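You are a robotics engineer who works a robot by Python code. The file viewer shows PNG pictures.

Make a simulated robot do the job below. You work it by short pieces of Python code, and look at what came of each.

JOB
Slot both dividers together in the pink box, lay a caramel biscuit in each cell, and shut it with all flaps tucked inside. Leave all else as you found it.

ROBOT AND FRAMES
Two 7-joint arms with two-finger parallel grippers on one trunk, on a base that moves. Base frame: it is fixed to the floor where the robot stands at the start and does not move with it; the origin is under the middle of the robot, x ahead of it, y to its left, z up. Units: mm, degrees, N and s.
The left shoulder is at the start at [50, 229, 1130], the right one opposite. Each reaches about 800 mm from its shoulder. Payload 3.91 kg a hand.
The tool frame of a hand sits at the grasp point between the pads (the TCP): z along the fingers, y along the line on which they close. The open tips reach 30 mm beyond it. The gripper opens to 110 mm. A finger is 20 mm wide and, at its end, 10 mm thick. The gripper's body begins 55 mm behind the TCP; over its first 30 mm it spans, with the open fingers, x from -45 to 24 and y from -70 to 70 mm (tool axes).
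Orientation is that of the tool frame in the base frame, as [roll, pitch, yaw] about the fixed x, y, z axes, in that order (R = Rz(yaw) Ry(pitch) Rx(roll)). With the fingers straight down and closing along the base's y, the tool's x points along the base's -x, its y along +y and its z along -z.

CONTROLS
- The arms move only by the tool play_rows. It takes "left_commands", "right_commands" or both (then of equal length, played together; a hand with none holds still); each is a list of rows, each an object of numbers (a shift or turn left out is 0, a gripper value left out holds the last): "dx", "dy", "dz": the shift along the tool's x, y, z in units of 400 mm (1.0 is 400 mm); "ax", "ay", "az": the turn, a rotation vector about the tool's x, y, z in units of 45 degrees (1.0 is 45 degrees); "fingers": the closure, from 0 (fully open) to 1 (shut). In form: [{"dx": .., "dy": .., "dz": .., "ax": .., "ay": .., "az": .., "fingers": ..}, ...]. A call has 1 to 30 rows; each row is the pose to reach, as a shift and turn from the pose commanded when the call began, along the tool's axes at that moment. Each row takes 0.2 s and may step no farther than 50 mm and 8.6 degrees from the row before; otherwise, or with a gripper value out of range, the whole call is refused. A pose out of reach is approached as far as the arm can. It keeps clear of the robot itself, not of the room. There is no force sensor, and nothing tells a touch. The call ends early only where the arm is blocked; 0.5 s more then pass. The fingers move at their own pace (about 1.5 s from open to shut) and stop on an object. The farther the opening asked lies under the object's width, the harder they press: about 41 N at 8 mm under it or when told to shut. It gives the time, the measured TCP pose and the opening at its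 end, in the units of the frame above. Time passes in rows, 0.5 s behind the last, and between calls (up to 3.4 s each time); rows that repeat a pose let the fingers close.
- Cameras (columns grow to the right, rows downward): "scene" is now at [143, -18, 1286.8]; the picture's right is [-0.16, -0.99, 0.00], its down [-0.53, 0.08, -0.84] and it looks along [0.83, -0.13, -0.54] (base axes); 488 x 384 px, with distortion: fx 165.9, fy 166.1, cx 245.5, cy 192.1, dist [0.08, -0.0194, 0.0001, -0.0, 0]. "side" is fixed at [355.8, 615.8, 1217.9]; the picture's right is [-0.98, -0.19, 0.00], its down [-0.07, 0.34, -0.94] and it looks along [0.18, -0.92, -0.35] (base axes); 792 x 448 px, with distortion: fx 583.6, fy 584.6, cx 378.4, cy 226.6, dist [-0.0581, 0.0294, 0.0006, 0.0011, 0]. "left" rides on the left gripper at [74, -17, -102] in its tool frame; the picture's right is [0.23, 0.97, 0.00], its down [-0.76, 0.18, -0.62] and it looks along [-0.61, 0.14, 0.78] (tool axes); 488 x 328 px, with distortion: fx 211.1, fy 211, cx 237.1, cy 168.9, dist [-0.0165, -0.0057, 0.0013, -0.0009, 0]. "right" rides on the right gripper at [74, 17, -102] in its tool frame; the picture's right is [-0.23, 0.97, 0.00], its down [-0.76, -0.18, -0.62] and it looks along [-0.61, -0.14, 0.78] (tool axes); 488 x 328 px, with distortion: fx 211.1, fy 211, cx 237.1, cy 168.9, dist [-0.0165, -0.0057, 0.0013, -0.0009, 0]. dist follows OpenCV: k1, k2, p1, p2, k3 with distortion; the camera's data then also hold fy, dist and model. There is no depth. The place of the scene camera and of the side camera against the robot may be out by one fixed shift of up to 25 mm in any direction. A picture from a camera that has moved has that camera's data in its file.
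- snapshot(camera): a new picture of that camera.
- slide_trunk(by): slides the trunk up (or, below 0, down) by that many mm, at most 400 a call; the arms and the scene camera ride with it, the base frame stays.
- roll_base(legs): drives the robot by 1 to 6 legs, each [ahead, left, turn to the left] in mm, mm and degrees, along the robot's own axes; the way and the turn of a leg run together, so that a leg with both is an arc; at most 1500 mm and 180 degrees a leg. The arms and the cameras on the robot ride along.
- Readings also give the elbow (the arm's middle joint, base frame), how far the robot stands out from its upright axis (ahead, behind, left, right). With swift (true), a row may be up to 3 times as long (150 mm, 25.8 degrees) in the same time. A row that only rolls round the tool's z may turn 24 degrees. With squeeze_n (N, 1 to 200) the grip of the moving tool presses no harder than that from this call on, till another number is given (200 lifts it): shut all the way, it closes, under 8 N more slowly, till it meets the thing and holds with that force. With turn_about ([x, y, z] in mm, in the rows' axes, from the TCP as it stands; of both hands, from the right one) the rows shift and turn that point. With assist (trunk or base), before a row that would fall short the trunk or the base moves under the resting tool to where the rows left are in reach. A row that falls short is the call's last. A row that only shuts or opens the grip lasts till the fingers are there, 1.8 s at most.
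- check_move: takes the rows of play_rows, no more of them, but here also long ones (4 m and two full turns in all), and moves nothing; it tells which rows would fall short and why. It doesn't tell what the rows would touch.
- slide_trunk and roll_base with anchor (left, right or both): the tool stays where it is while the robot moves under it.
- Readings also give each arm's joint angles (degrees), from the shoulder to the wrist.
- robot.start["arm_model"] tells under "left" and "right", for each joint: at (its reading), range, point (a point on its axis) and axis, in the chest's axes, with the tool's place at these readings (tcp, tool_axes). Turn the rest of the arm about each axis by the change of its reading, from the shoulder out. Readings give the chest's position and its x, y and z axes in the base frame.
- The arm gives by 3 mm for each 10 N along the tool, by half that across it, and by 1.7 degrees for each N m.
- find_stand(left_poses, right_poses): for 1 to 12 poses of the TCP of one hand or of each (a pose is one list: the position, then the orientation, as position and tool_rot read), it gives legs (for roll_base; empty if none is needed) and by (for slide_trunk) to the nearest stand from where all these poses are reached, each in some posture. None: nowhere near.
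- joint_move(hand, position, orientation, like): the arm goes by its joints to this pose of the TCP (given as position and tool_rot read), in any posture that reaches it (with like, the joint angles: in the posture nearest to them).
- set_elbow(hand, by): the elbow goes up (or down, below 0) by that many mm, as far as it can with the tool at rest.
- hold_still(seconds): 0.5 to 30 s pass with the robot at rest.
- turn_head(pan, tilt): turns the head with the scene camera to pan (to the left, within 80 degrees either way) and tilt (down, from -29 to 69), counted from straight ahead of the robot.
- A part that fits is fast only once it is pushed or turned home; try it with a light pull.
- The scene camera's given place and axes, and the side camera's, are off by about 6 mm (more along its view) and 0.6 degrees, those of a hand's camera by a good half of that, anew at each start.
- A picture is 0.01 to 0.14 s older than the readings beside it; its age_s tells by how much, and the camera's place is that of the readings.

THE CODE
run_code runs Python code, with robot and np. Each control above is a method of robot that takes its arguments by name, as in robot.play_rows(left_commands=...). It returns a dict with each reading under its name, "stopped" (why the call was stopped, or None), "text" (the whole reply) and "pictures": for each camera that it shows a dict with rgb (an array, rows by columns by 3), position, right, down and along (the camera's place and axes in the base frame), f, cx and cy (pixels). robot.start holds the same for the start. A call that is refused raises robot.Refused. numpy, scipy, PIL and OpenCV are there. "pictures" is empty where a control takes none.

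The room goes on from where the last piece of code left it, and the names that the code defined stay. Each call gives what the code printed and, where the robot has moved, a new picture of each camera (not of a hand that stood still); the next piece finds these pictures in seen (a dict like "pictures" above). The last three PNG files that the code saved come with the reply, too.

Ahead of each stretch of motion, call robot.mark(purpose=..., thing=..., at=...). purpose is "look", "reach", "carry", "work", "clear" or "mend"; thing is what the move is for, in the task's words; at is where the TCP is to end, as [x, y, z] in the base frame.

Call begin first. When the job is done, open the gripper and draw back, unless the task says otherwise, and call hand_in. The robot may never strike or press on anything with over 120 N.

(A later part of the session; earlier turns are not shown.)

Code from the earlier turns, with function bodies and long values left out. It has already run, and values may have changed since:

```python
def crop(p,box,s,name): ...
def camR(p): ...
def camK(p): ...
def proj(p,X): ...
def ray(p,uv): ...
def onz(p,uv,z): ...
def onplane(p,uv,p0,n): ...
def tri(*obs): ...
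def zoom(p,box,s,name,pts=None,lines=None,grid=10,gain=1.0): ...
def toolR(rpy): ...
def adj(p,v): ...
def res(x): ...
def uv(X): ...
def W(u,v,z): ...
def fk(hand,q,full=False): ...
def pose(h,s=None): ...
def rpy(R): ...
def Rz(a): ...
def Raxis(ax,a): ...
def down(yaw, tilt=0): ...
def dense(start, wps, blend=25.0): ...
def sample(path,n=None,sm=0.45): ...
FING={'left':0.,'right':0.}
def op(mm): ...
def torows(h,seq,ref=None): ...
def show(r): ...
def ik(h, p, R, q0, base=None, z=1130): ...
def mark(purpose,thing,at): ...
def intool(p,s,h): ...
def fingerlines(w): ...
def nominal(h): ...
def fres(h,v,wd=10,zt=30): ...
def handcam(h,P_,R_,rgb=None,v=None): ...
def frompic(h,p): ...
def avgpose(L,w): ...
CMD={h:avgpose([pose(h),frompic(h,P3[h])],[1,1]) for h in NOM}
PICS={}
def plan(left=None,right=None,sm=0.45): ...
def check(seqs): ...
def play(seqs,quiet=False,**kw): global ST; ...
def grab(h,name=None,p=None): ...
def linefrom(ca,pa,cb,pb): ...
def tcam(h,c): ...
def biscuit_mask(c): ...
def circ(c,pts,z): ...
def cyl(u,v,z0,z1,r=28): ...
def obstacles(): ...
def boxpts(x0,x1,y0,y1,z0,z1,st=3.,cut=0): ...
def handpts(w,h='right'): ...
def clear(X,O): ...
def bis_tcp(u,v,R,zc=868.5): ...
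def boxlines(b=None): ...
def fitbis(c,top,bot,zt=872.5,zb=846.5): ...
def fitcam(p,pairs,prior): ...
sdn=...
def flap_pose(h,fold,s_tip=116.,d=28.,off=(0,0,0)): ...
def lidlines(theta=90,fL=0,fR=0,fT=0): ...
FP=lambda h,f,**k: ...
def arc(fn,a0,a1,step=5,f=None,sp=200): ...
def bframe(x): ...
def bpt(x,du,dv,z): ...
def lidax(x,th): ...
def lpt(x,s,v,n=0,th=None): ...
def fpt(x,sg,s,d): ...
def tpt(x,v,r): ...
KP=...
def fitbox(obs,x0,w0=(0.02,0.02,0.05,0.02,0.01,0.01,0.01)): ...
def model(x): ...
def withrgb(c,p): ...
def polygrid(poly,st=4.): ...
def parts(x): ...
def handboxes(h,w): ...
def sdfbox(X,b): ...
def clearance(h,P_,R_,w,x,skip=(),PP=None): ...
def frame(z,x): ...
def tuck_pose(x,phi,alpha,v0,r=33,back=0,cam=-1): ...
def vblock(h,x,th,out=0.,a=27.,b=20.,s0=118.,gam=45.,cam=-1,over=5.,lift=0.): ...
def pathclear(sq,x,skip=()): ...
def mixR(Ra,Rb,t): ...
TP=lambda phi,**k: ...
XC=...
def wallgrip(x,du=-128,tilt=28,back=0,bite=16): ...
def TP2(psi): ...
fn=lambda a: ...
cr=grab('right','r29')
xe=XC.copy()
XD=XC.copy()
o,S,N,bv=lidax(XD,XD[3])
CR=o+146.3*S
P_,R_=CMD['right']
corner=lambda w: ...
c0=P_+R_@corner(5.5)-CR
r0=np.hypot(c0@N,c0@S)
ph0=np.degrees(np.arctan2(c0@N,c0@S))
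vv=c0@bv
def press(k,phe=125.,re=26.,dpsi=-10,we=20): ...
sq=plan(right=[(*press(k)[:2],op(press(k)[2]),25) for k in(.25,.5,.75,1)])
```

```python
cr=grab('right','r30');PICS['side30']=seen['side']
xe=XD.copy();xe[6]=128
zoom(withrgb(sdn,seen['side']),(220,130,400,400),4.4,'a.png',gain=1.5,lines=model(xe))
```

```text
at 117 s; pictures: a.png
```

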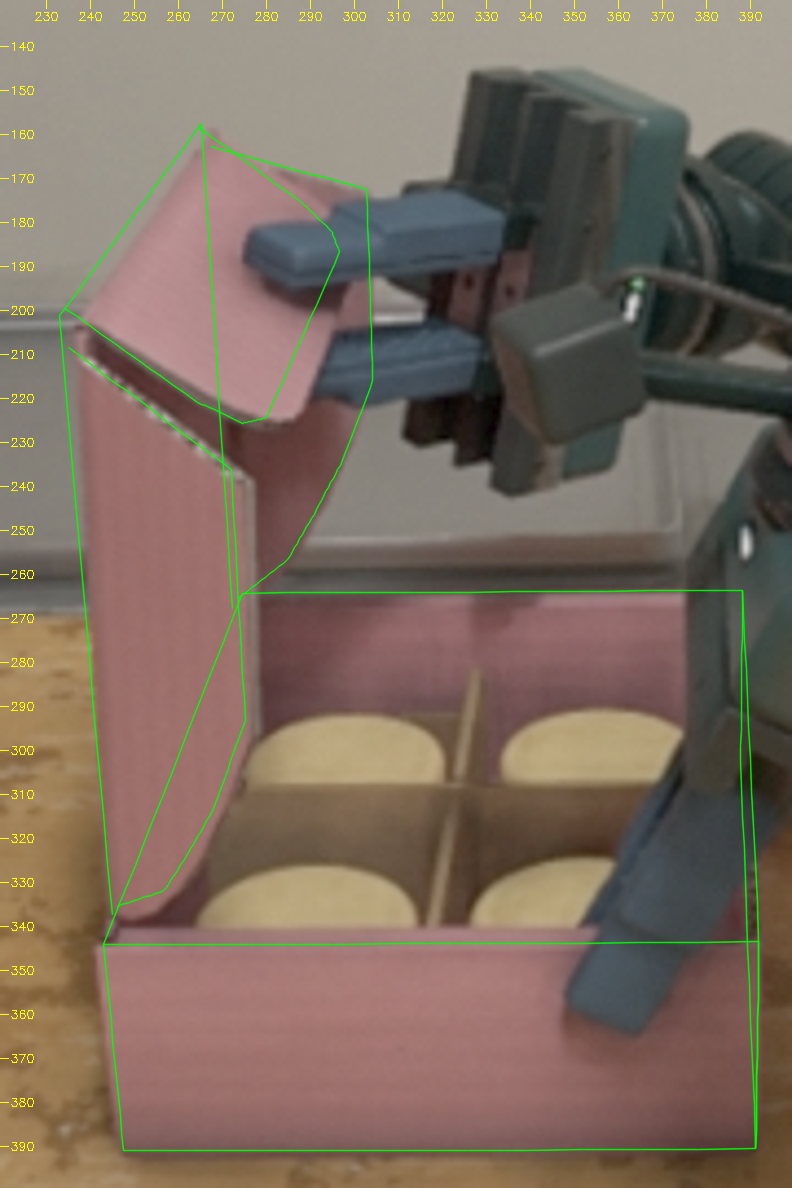

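```python
XD[0]=602.3;XD[3]=89
P_,R_=CMD['right'];c0=P_+R_@corner(20)-CR
r0=np.hypot(c0@N,c0@S);ph0=np.degrees(np.arctan2(c0@N,c0@S));vv=c0@bv
def rel(k):
    a=np.radians(ph0+(45-ph0)*k);rr=r0+(46-r0)*k**1.5;w=20+14.5*k
    Rk=Raxis(bv,45*k)@R_
    return CR+rr*(np.cos(a)*S+np.sin(a)*N)+vv*bv-Rk@corner(w),Rk,w
sbR=vblock('right',XD,89,out=50,lift=6,cam=1,over=7);sbL=vblock('left',XD,89,out=50,lift=6,cam=-1,over=7)
e=rel(1);print(uv(e[0]),e[1][:,2].round(2).tolist(),uv(sbR[0]))
wr=[(*rel(k)[:2],op(rel(k)[2]),60) for k in(.2,.4,.6,.8,1)]
wr+=[(e[0]-35*e[1][:,2],mixR(e[1],sbR[1],0.1),None,120),(W(560,-255,1092),mixR(e[1],sbR[1],0.5),None,160),(W(606,-275,1062),mixR(e[1],sbR[1],0.88),None,160),(sbR[0],sbR[1],op(sbR[2]),120)]
pl_,Rl=CMD['left']
wl=[(pl_,Rl,1.0),(pl_,Rl,op(30)),(pl_-36*Rl[:,2],Rl,None,80),(W(480,45,990),mixR(Rl,sbL[1],0.15),None,160),(W(570,75,1030),mixR(Rl,sbL[1],0.65),op(sbL[2]),160),(sbL[0],sbL[1],op(sbL[2]),120)]
sq1=plan(right=wr[:5]);print(len(sq1['right']),check(sq1))
sqA=plan(right=wr);print(len(sqA['right']),check(sqA))
for f in(55,75):
    x=XD.copy();x[6]=f;print(f,[min((v if n=='table' else v[0]) for n,v in clearance('right',s[0],s[1],110*(1-s[2]),x).items()) for s in sqA['right']])
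sqB=plan(left=wl[1:]);x=XD.copy();x[6]=65;print([min((v if n=='table' else v[0]) for n,v in clearance('left',s[0],s[1],110*(1-s[2]),x).items()) for s in sqB['left']],check(sqB))
```

```text
[[ 535.3 -125.6 1078.7]] [0.38, 0.86, -0.35] [[ 602.3 -261.6 1032.3]]
9 every row is in reach
18 every row is in reach
55 [14.0, 14.1, 10.8, 6.1, 0.0, -6.2, 0.7, 4.2, 6.9, 6.6, 11.2, 23.4, 34.5, 36.0, 36.8, 35.7, 30.5, 27.8]
75 [9.5, 6.5, 0.2, -4.4, -0.8, 7.9, 12.0, 11.6, 15.3, 11.0, 14.8, 31.3, 38.3, 36.0, 36.8, 35.7, 30.5, 27.8]
[-4.2, 1.0, 6.4, 8.7, 10.6, 26.7, 47.7, 59.5, 49.4, 39.4, 34.4, 32.7, 30.7, 29.8, 29.5, 28.7, 28.1, 27.8, 26.9] every row is in reach
at 117 s; pictures: scene, side
```

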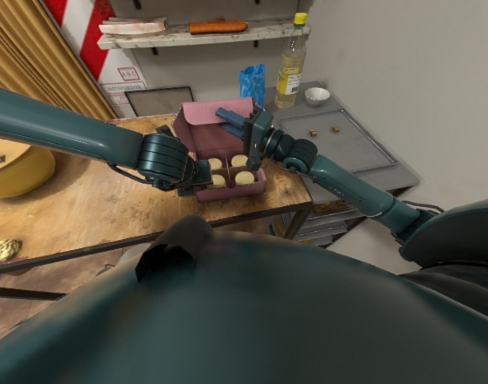

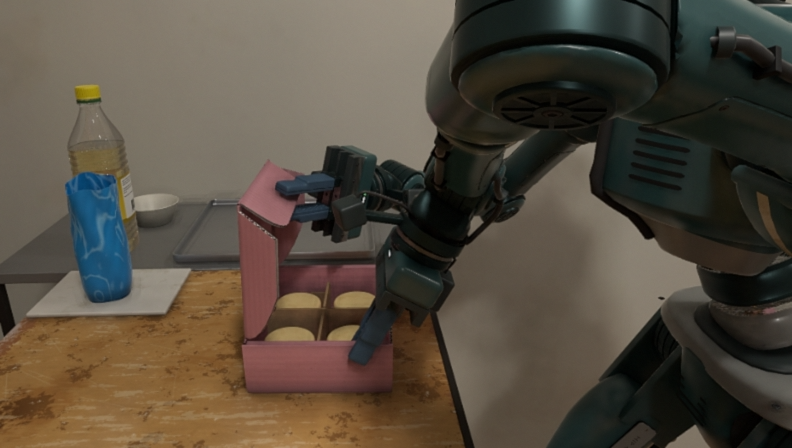

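```python
nL=len(sqB['left']);hold=6
sq={'left':[(pl_,Rl,1.0)]*hold+sqB['left'],'right':sample(dense((*CMD['right'],FING['right']),wr),nL+hold)}
print(check(sq))
mark('reach','lid and side flaps of the pink box',sbR[0])
r=play(sq)
```

```text
every row is in reach
t 122.7 stopped None rows 25
  left cmd [ 614.7   37.8 1032.3] err [0.9 0.9 0. ] [-0.13, 0.07, -0.29] open 33.9 q [99.0, 22.7, -103.3, 50.1, -33.3, 94.2, 81.5] elbow [ 412.5  263.3 1174.3] out [671.0, 295.0, 398.0, 454.0]
  right cmd [ 602.3 -261.6 1032.3] err [0.8 0.  0.3] [0.01, 0.07, 0.0] open 34.5 q [77.9, 33.1, -55.6, 58.2, -67.1, 109.8, -86.4] elbow [ 386.7 -451.  1088.4] out [671.0, 295.0, 398.0, 454.0]
at 123 s; pictures: scene, right, left, side
```

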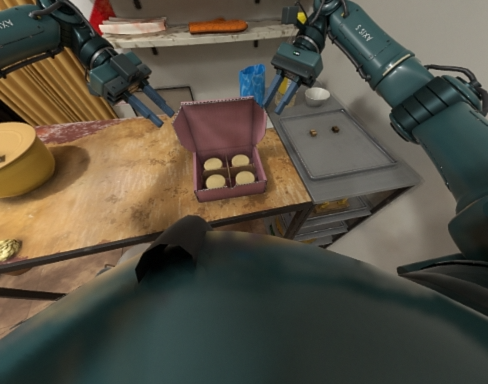

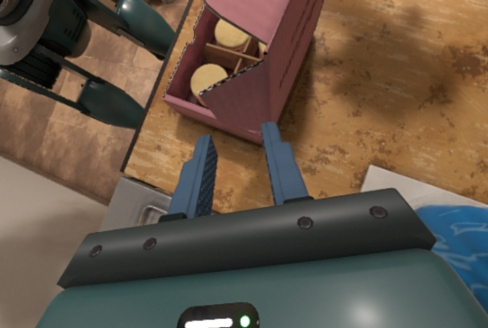

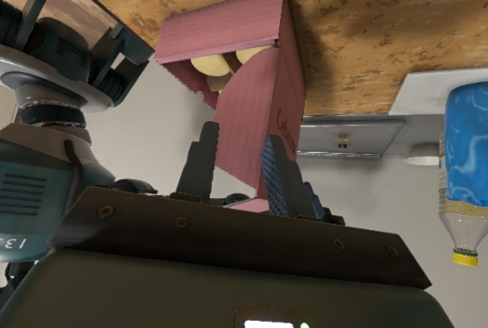

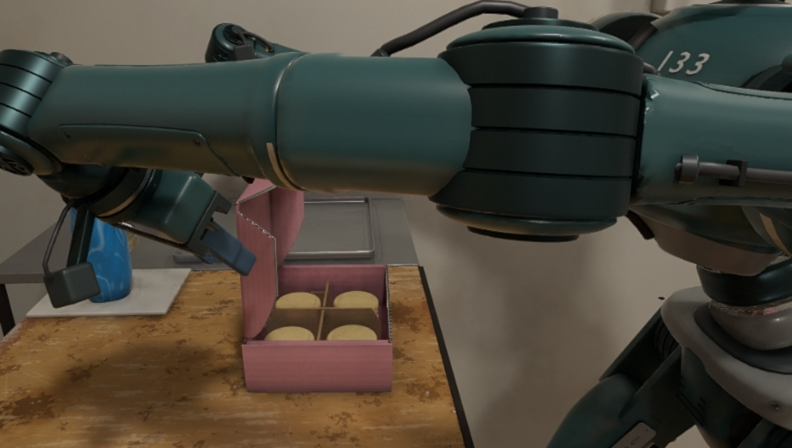

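```python
cr=grab('right','r31');cl=grab('left','l31');PICS['side31']=seen['side'];PICS['scene31']=seen['scene']
x=XD.copy();x[3]=90;x[4:]=56,57,65
zoom(cr,(100,0,400,240),4,'a.png',gain=1.5,lines=model(x),grid=20)
zoom(cl,(120,0,360,230),5,'b.png',gain=1.5,lines=model(x))
zoom(withrgb(sdn,seen['side']),(220,150,400,400),4.4,'c.png',gain=1.5,lines=model(x))
```

```text
at 123 s; pictures: a.png, b.png, c.png
```

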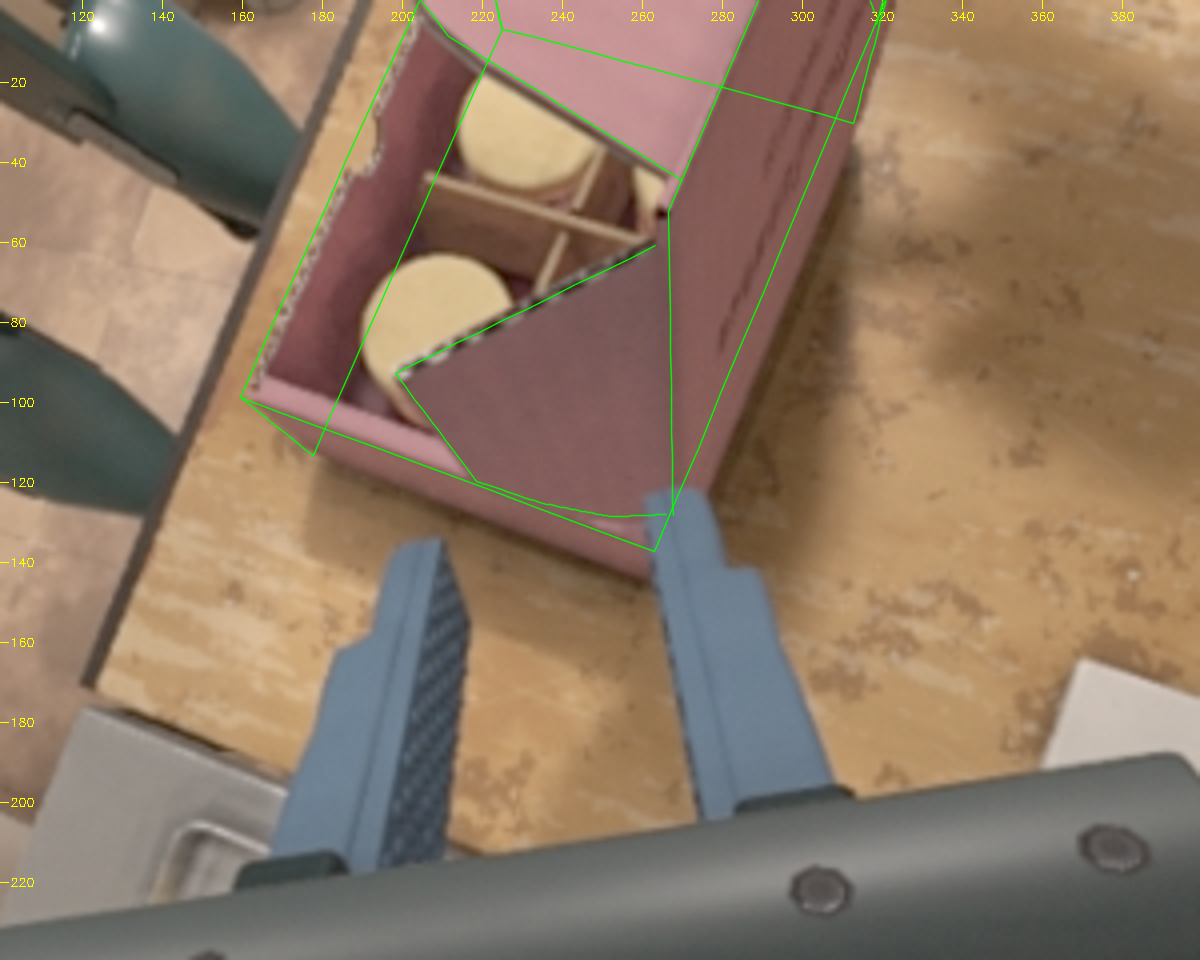

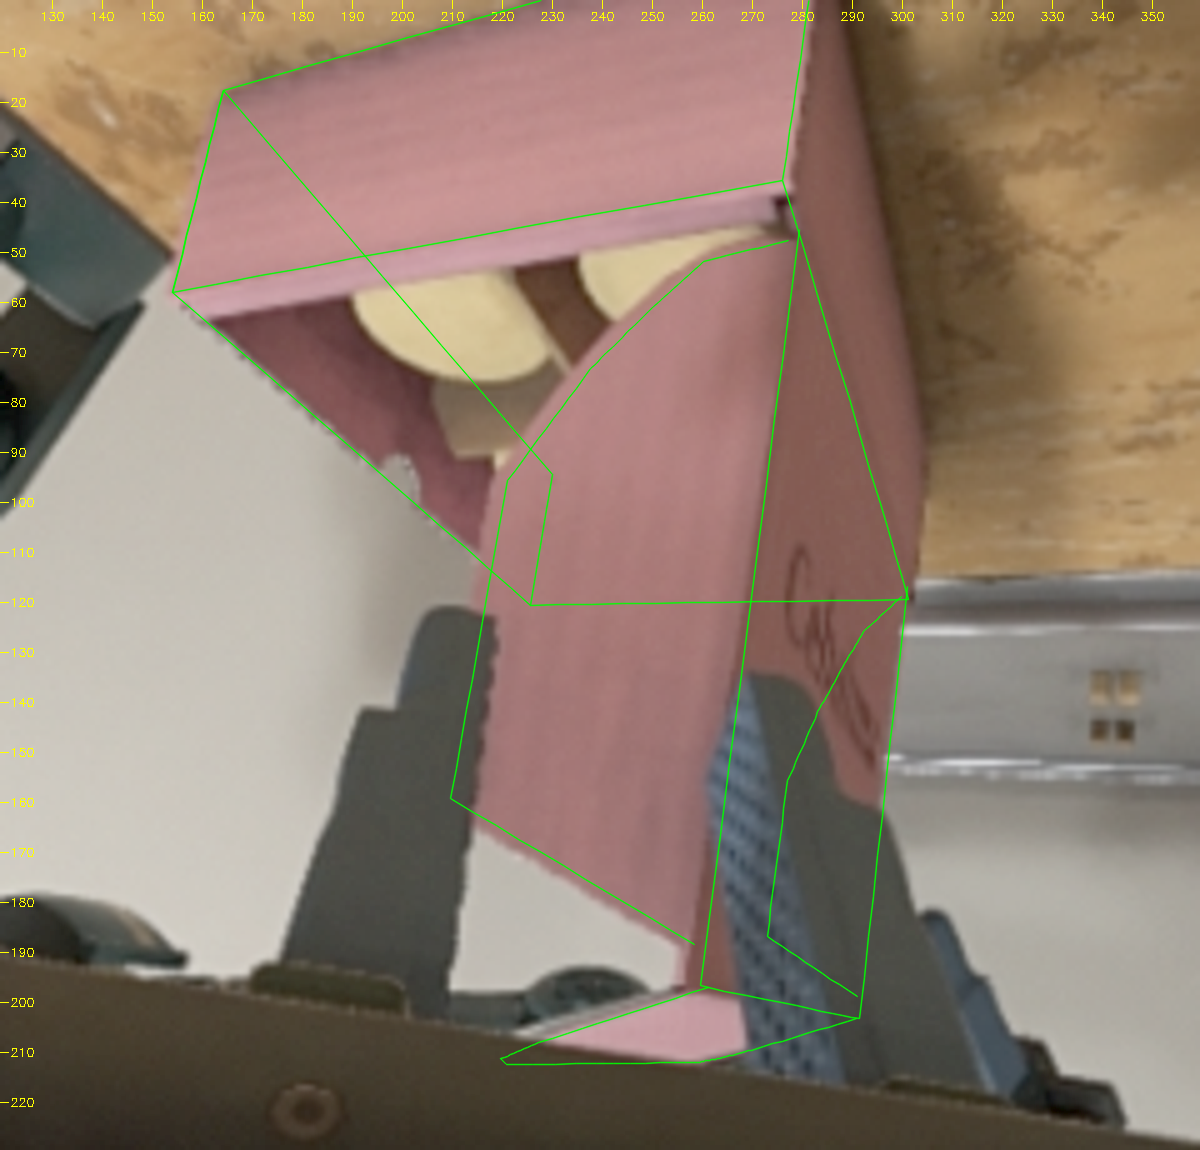

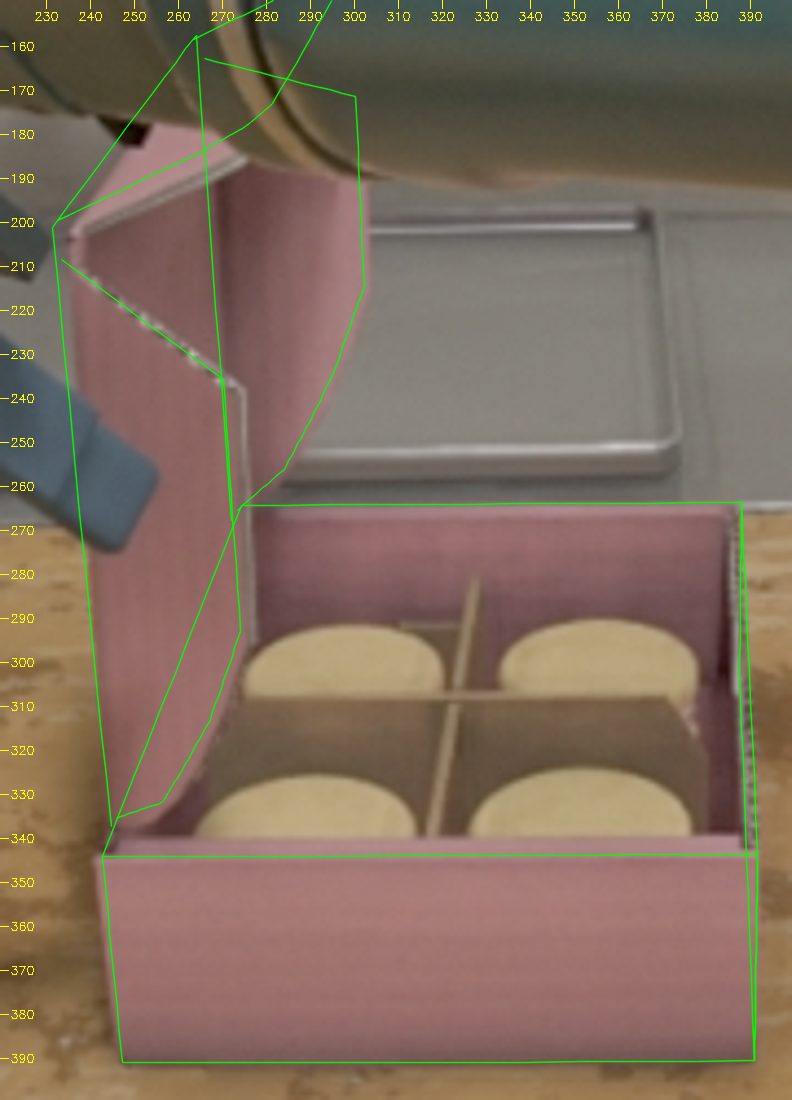

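```python
XE=fitbox([(cr,dict(A=(161.5,97.5),tipR=(199.5,93),kneeR=(218,119.5),rootR=(263,60.5),cornR=(265,52.5),tuckR2=(210.5,9),Ab=(179,113),Db=(263,145))),
 (cl,dict(B=(153,58),Bb=(163.5,18),C=(278.5,37),kneeL=(217.5,96),rootL=(256.5,190),cornL=(256.5,197))),
 (sdn,dict(B=(391.8,343.5),C=(241,344.3),A=(387,264),Bb=(391,390.5),Cb=(246,391),tipL=(274.5,238),kneeL=(277,297),cornL=(235.5,203),kneeR=(303,214)))],[602.5,-110.5,-2.6,89,56,57,66])
def gam_of(th_): return float(np.interp(th_,[22,90],[20,45]))
def VB(h,th_,x=None,**k):
    return vblock(h,XE if x is None else x,th_,cam=1 if h=='right' else -1,gam=gam_of(th_),over=7,**k)
seqs={}
for h in('left','right'):
    seqs[h]=[(*VB(h,XE[3],out=o_,lift=l_)[:2],op(34.5)) for o_,l_ in((30,4),(20,2),(10,1),(0,0))]+[(*VB(h,t_)[:2],op(34.5)) for t_ in np.arange(85,24,-5)]
print(check(seqs))
for h in seqs:
    x=XE.copy();x[3:]=25,96,96,66
    print(h,clearance(h,*VB(h,25),x,skip=[('lid','tip'),('flapL','tip'),('flapR','tip')]))
    x=XE.copy()
    print(h,[clearance(h,*VB(h,XE[3],out=o_,lift=l_),x) for o_,l_ in((26,3),)])
```

```text
fit [ 602.9 -110.9   -2.1   89.2   59.    56.6   66.6] [{'A': [-1.3, 1.5], 'tipR': [-1.3, -0.3], 'kneeR': [1.2, 0.4], 'rootR': [-0.7, -1.1], 'cornR': [0.3, -1.8], 'tuckR2': [-0.7, -0.1], 'Ab': [-0.7, 0.5], 'Db': [2.6, 1.2]}, {'B': [1.1, -0.0], 'Bb': [0.6, -0.5], 'C': [-2.6, -2.1], 'kneeL': [2.2, -0.0], 'rootL': [-0.4, -2.1], 'cornL': [0.6, -0.8]}, {'B': [-0.3, -0.1], 'C': [1.5, 0.1], 'A': [0.1, -0.4], 'Bb': [-0.2, -0.1], 'Cb': [1.0, 0.4], 'tipL': [-0.7, -2.3], 'kneeL': [-0.3, -4.3], 'cornL': [-2.4, -1.7], 'kneeR': [-1.2, 1.1]}]
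every row is in reach
left {'lid': (14.0, 'fin+1'), 'flapL': (14.0, 'fin+1'), 'flapR': (168.1, 'fin+1'), 'tuck': (23.8, 'fin+1'), 'walls': (13.9, 'tip-1'), 'table': 72.9}
left [{'lid': (6.0, 'tip+1'), 'flapL': (6.0, 'tip+1'), 'flapR': (173.2, 'tip+1'), 'tuck': (27.9, 'tip+1'), 'walls': (105.2, 'tip+1'), 'table': 162.9}]
right {'lid': (14.0, 'fin+1'), 'flapL': (168.1, 'fin+1'), 'flapR': (14.0, 'fin+1'), 'tuck': (23.8, 'fin+1'), 'walls': (13.9, 'tip-1'), 'table': 72.9}
right [{'lid': (6.0, 'tip+1'), 'flapL': (173.2, 'tip+1'), 'flapR': (5.4, 'tip-1'), 'tuck': (27.9, 'tip+1'), 'walls': (105.2, 'tip+1'), 'table': 162.9}]
at 123 s; pictures: scene, side
```

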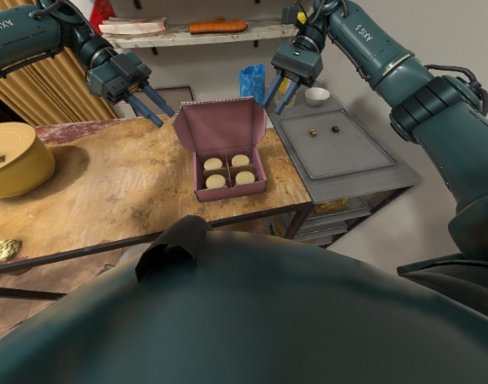

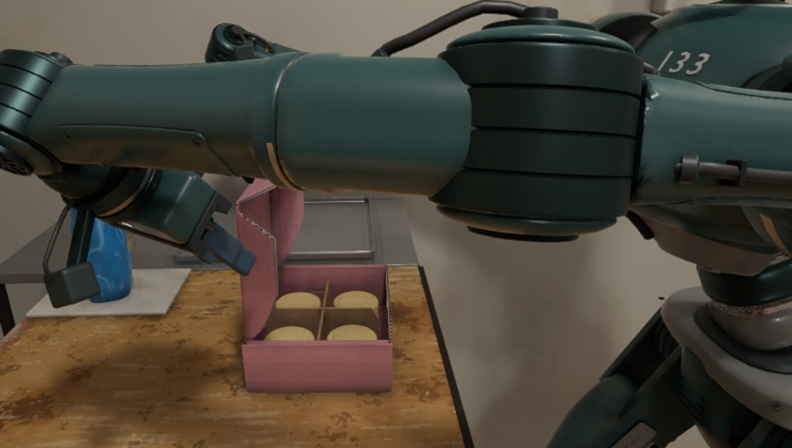

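```python
W_=VB('left',89)[2]
w={h:[(*VB(h,XE[3],out=27,lift=3.5)[:2],op(W_),60),(*VB(h,XE[3],out=10,lift=2)[:2],None,30),(*VB(h,XE[3],out=0,lift=1)[:2],None,25)]+[(*VB(h,t_)[:2],None,40) for t_ in(85,80,75,70,66)] for h in('left','right')}
sq=plan(**w);print(len(sq['left']),check(sq))
mark('work','side flaps and lid of the pink box',sq['right'][-1][0])
r=play(sq)
```

```text
16 every row is in reach
t 126.2 stopped None rows 16
  left cmd [ 557.9   -7.9 1018. ] err [3.4 3.4 2.8] [-0.3, -0.04, 0.19] open 33.5 q [100.2, 36.8, -100.5, 85.6, -41.0, 64.8, 82.5] elbow [ 382.   331.8 1174.9] out [575.0, 295.0, 466.0, 511.0]
  right cmd [ 550.5 -210.5 1018. ] err [ 2.2 -2.3  1.8] [0.04, -0.1, 0.09] open 34.4 q [68.9, 45.0, -54.2, 90.5, -67.0, 86.8, -86.3] elbow [ 342.1 -506.  1059.2] out [575.0, 295.0, 466.0, 511.0]
at 126 s; pictures: scene, right, left, side
```

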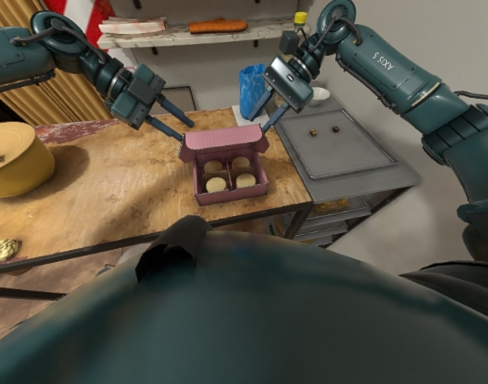

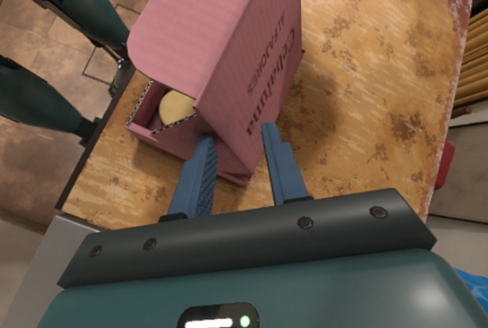

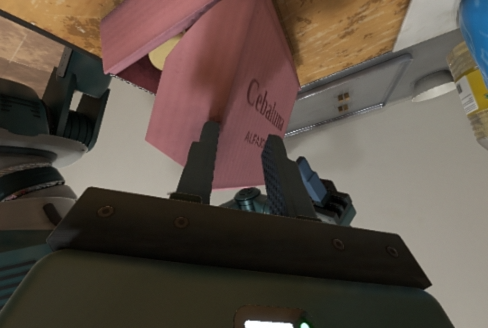

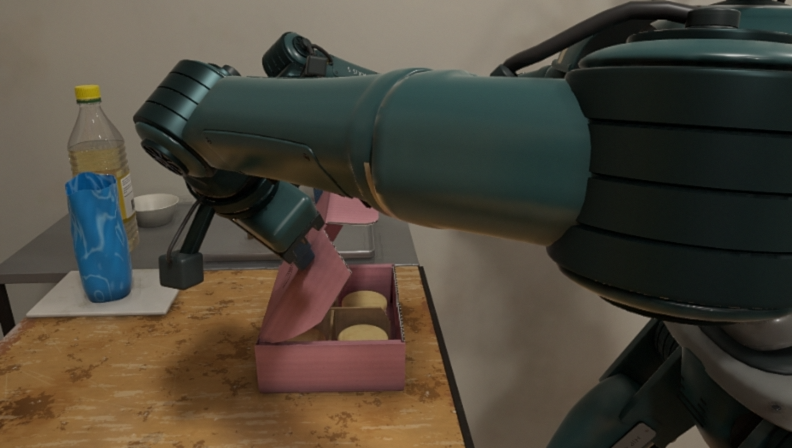

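```python
cr=grab('right','r32');cl=grab('left','l32');PICS['side32']=seen['side'];PICS['scene32']=seen['scene']
x=XE.copy();x[3]=66;x[4:]=95,95,66
zoom(cr,(130,20,370,240),5,'a.png',gain=1.6,lines=model(x))
zoom(cl,(120,0,360,230),5,'b.png',gain=1.6,lines=model(x))
zoom(seen['scene'],(160,75,290,215),8,'c.png',gain=1.5)
```

```text
at 126 s; pictures: a.png, b.png, c.png
```

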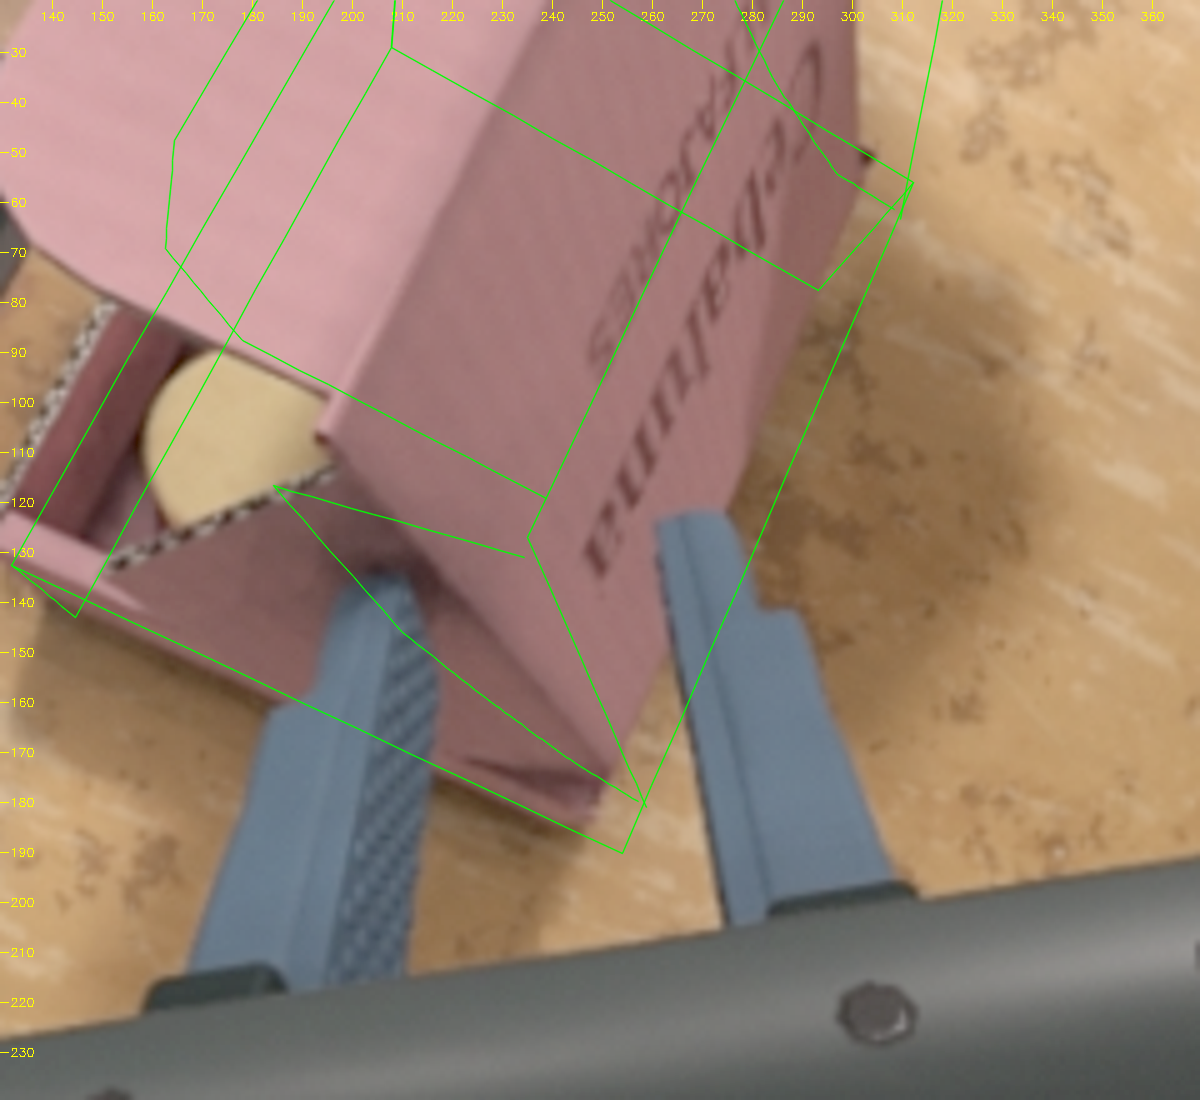

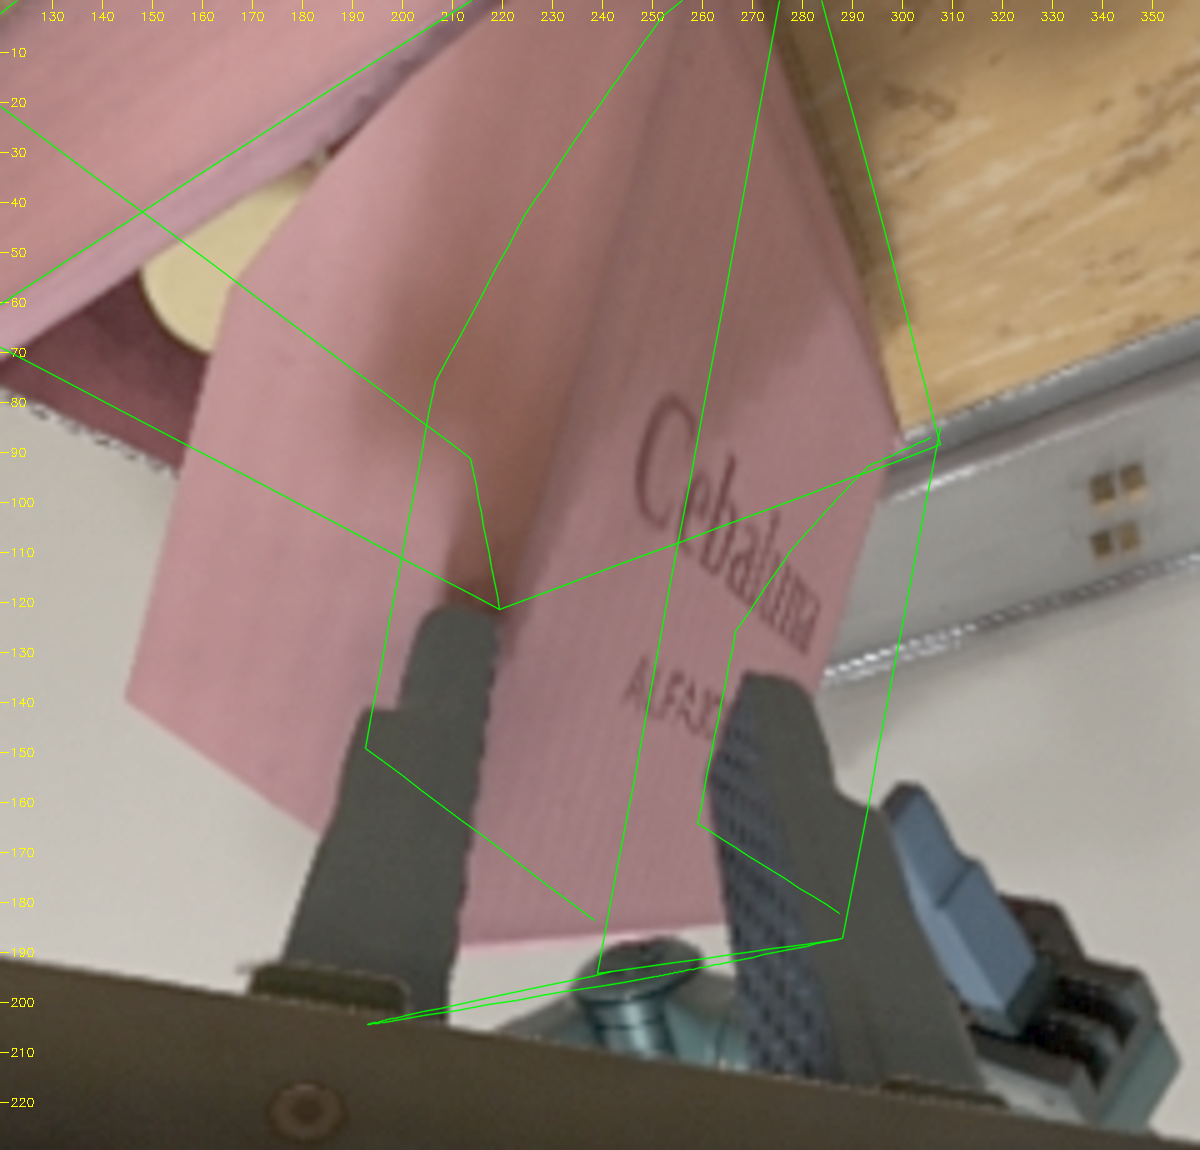

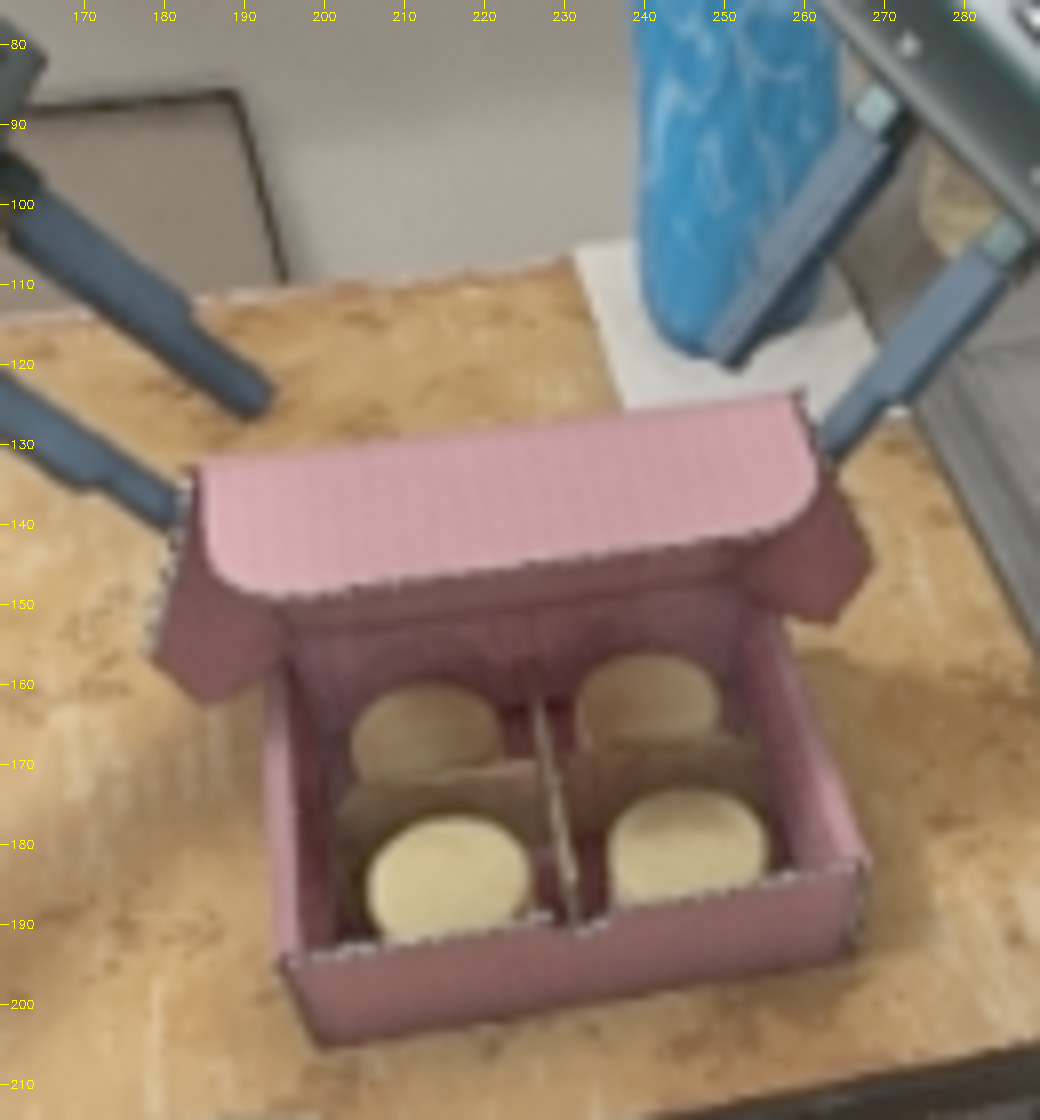

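```python
print(KP.keys())
sd=withrgb(sdn,robot.snapshot(camera='side')['pictures']['side'])
zoom(sd,(200,180,480,440),4,'a.png',gain=1.3)
zoom(PICS['r32'],(0,0,488,328),2.2,'b.png',gain=1.3,grid=20)
zoom(PICS['l32'],(0,0,488,328),2.2,'c.png',gain=1.3,grid=20)
```

```text
dict_keys(['A', 'B', 'C', 'D', 'Ab', 'Bb', 'Cb', 'Db', 'rootL', 'tipL', 'kneeL', 'rootR', 'tipR', 'kneeR', 'cornL', 'cornR', 'tuckL', 'tuckR', 'tuckL2', 'tuckR2'])
at 126 s; pictures: a.png, b.png, c.png
```

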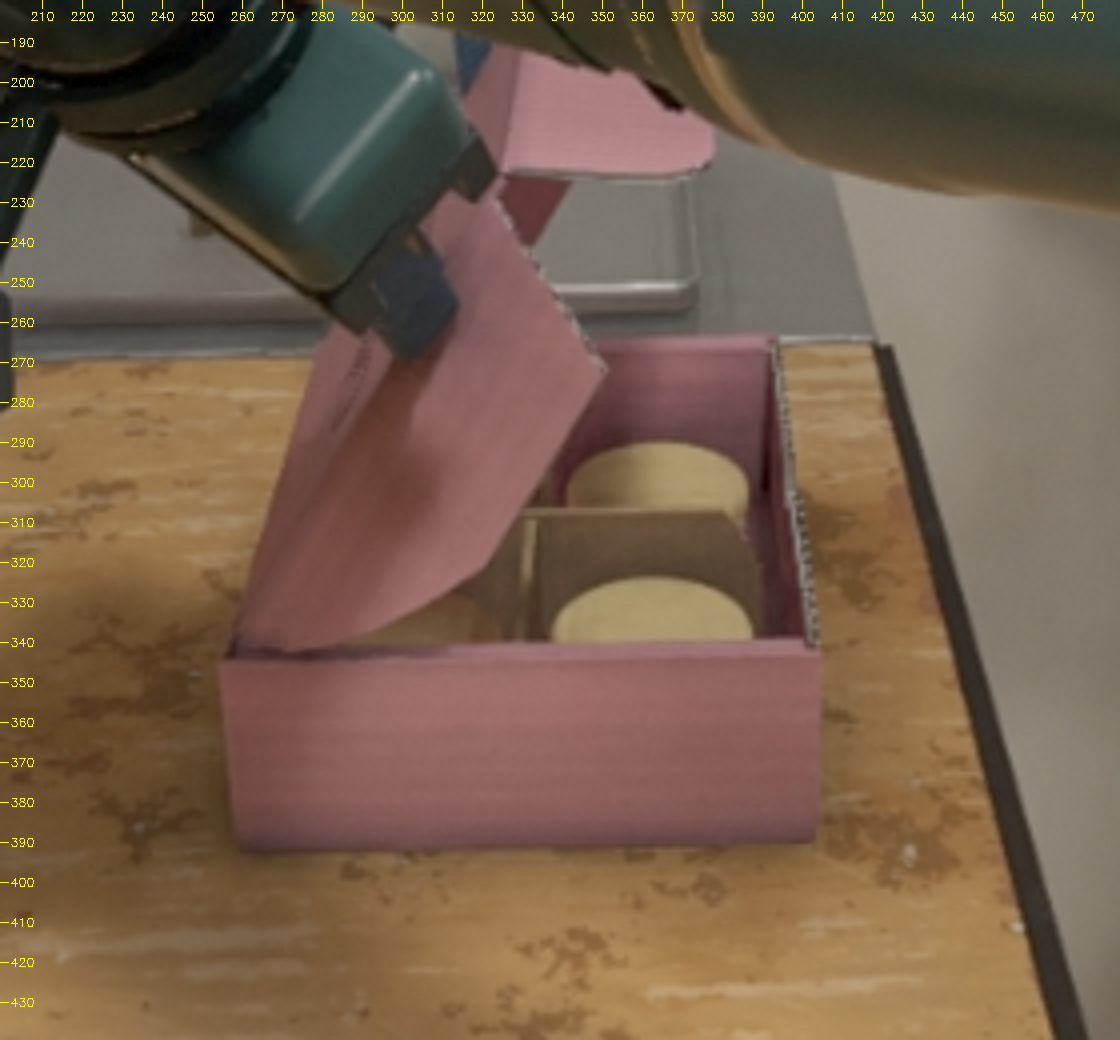

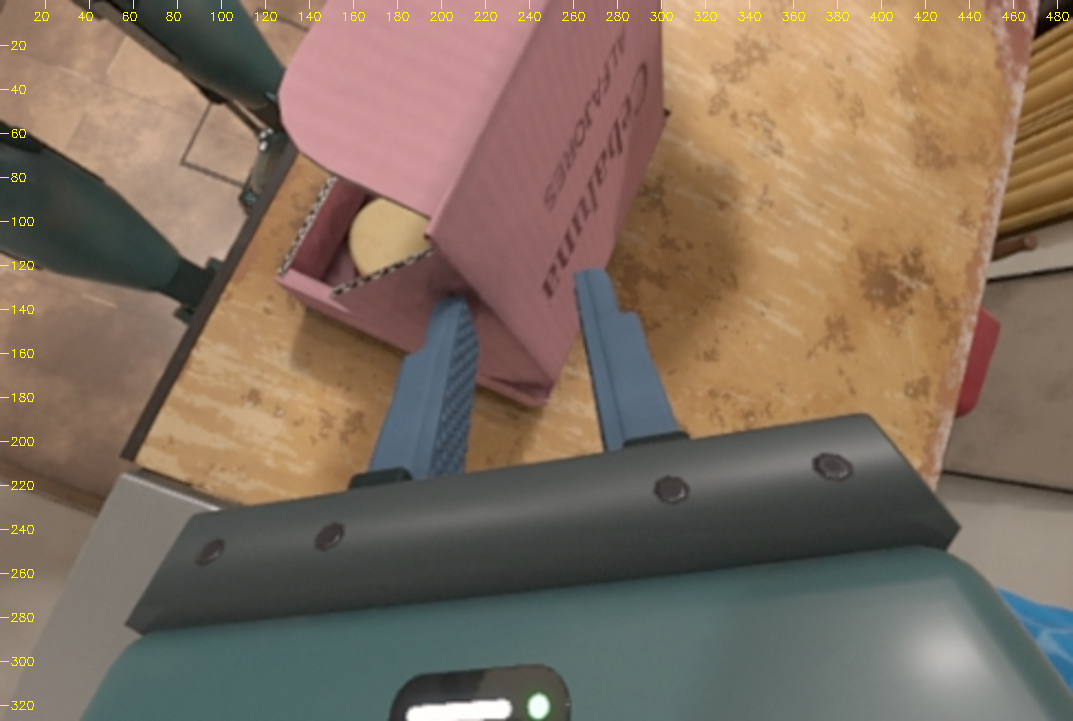

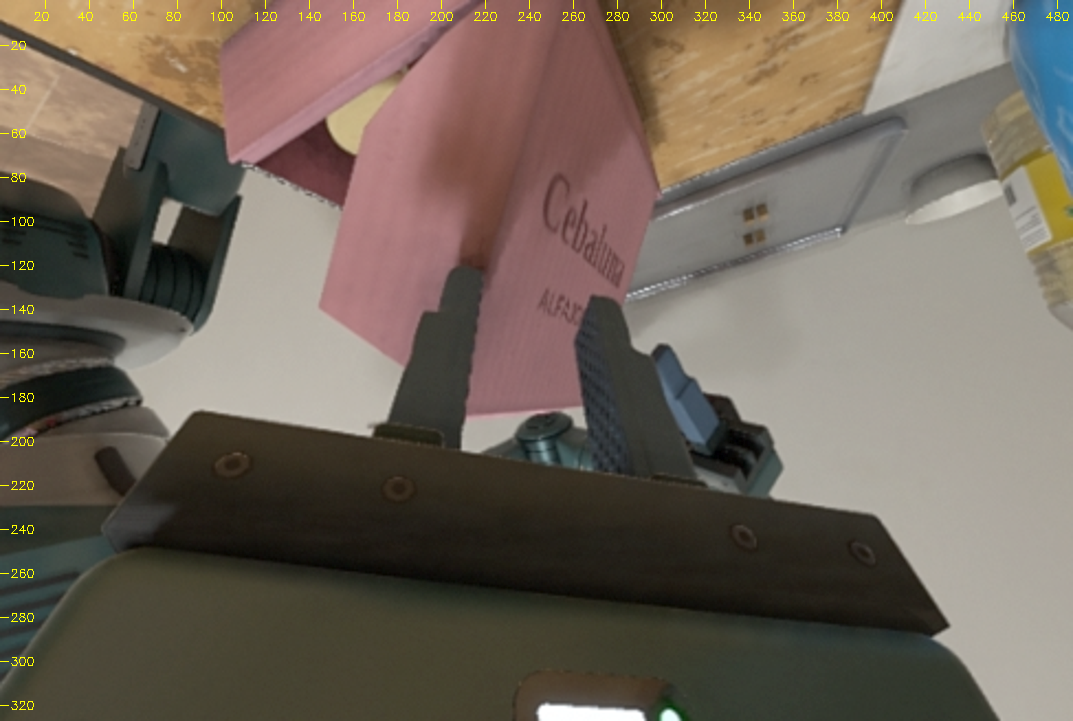

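```python
obs=[(sdn,dict(C=(255,344),B=(405,342),Cb=(259,393),Bb=(403,390),A=(393.5,263.5),tipL=(351,272),kneeL=(321,321),cornL=(325,223))),
(PICS['r32'],dict(cornR=(193.5,107),rootR=(197,113),tipR=(152,133),A=(126,125))),
(PICS['l32'],dict(tipL=(144.5,139.5),kneeL=(165.5,57.5),B=(103,74)))]
XF=fitbox(obs,[588,-110,-2,57,62,62,66])
zoom(sd,(200,180,480,440),4,'a.png',gain=1.3,lines=model(XF))
zoom(PICS['r32'],(80,0,380,220),3.5,'b.png',gain=1.3,grid=20,lines=model(XF))
zoom(PICS['l32'],(80,0,380,220),3.5,'c.png',gain=1.3,grid=20,lines=model(XF))
for h in('left','right'):
    print(h,clearance(h,*pose(h),34,XF))
```

```text
fit [ 591.8 -106.6   -0.7   59.2   61.8   69.9   66. ] [{'C': [0.0, 2.5], 'B': [-0.2, 1.5], 'Cb': [0.2, 0.6], 'Bb': [0.7, 0.5], 'A': [0.3, 0.1], 'tipL': [-0.0, 0.9], 'kneeL': [-0.1, -0.8], 'cornL': [0.6, -1.0]}, {'cornR': [0.6, 0.1], 'rootR': [-0.3, 1.0], 'tipR': [-0.1, -0.1], 'A': [-1.9, 3.5]}, {'tipL': [-0.2, -0.5], 'kneeL': [0.7, -0.2], 'B': [-0.7, -2.7]}]
left {'lid': (-0.8, 'tip-1'), 'flapL': (-0.6, 'tip-1'), 'flapR': (152.0, 'tip+1'), 'tuck': (29.5, 'tip-1'), 'walls': (84.4, 'tip-1'), 'table': 143.5}
right {'lid': (2.2, 'tip-1'), 'flapL': (156.2, 'tip+1'), 'flapR': (0.8, 'tip-1'), 'tuck': (28.8, 'tip-1'), 'walls': (83.7, 'tip-1'), 'table': 142.4}
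at 126 s; pictures: a.png, b.png, c.png
```

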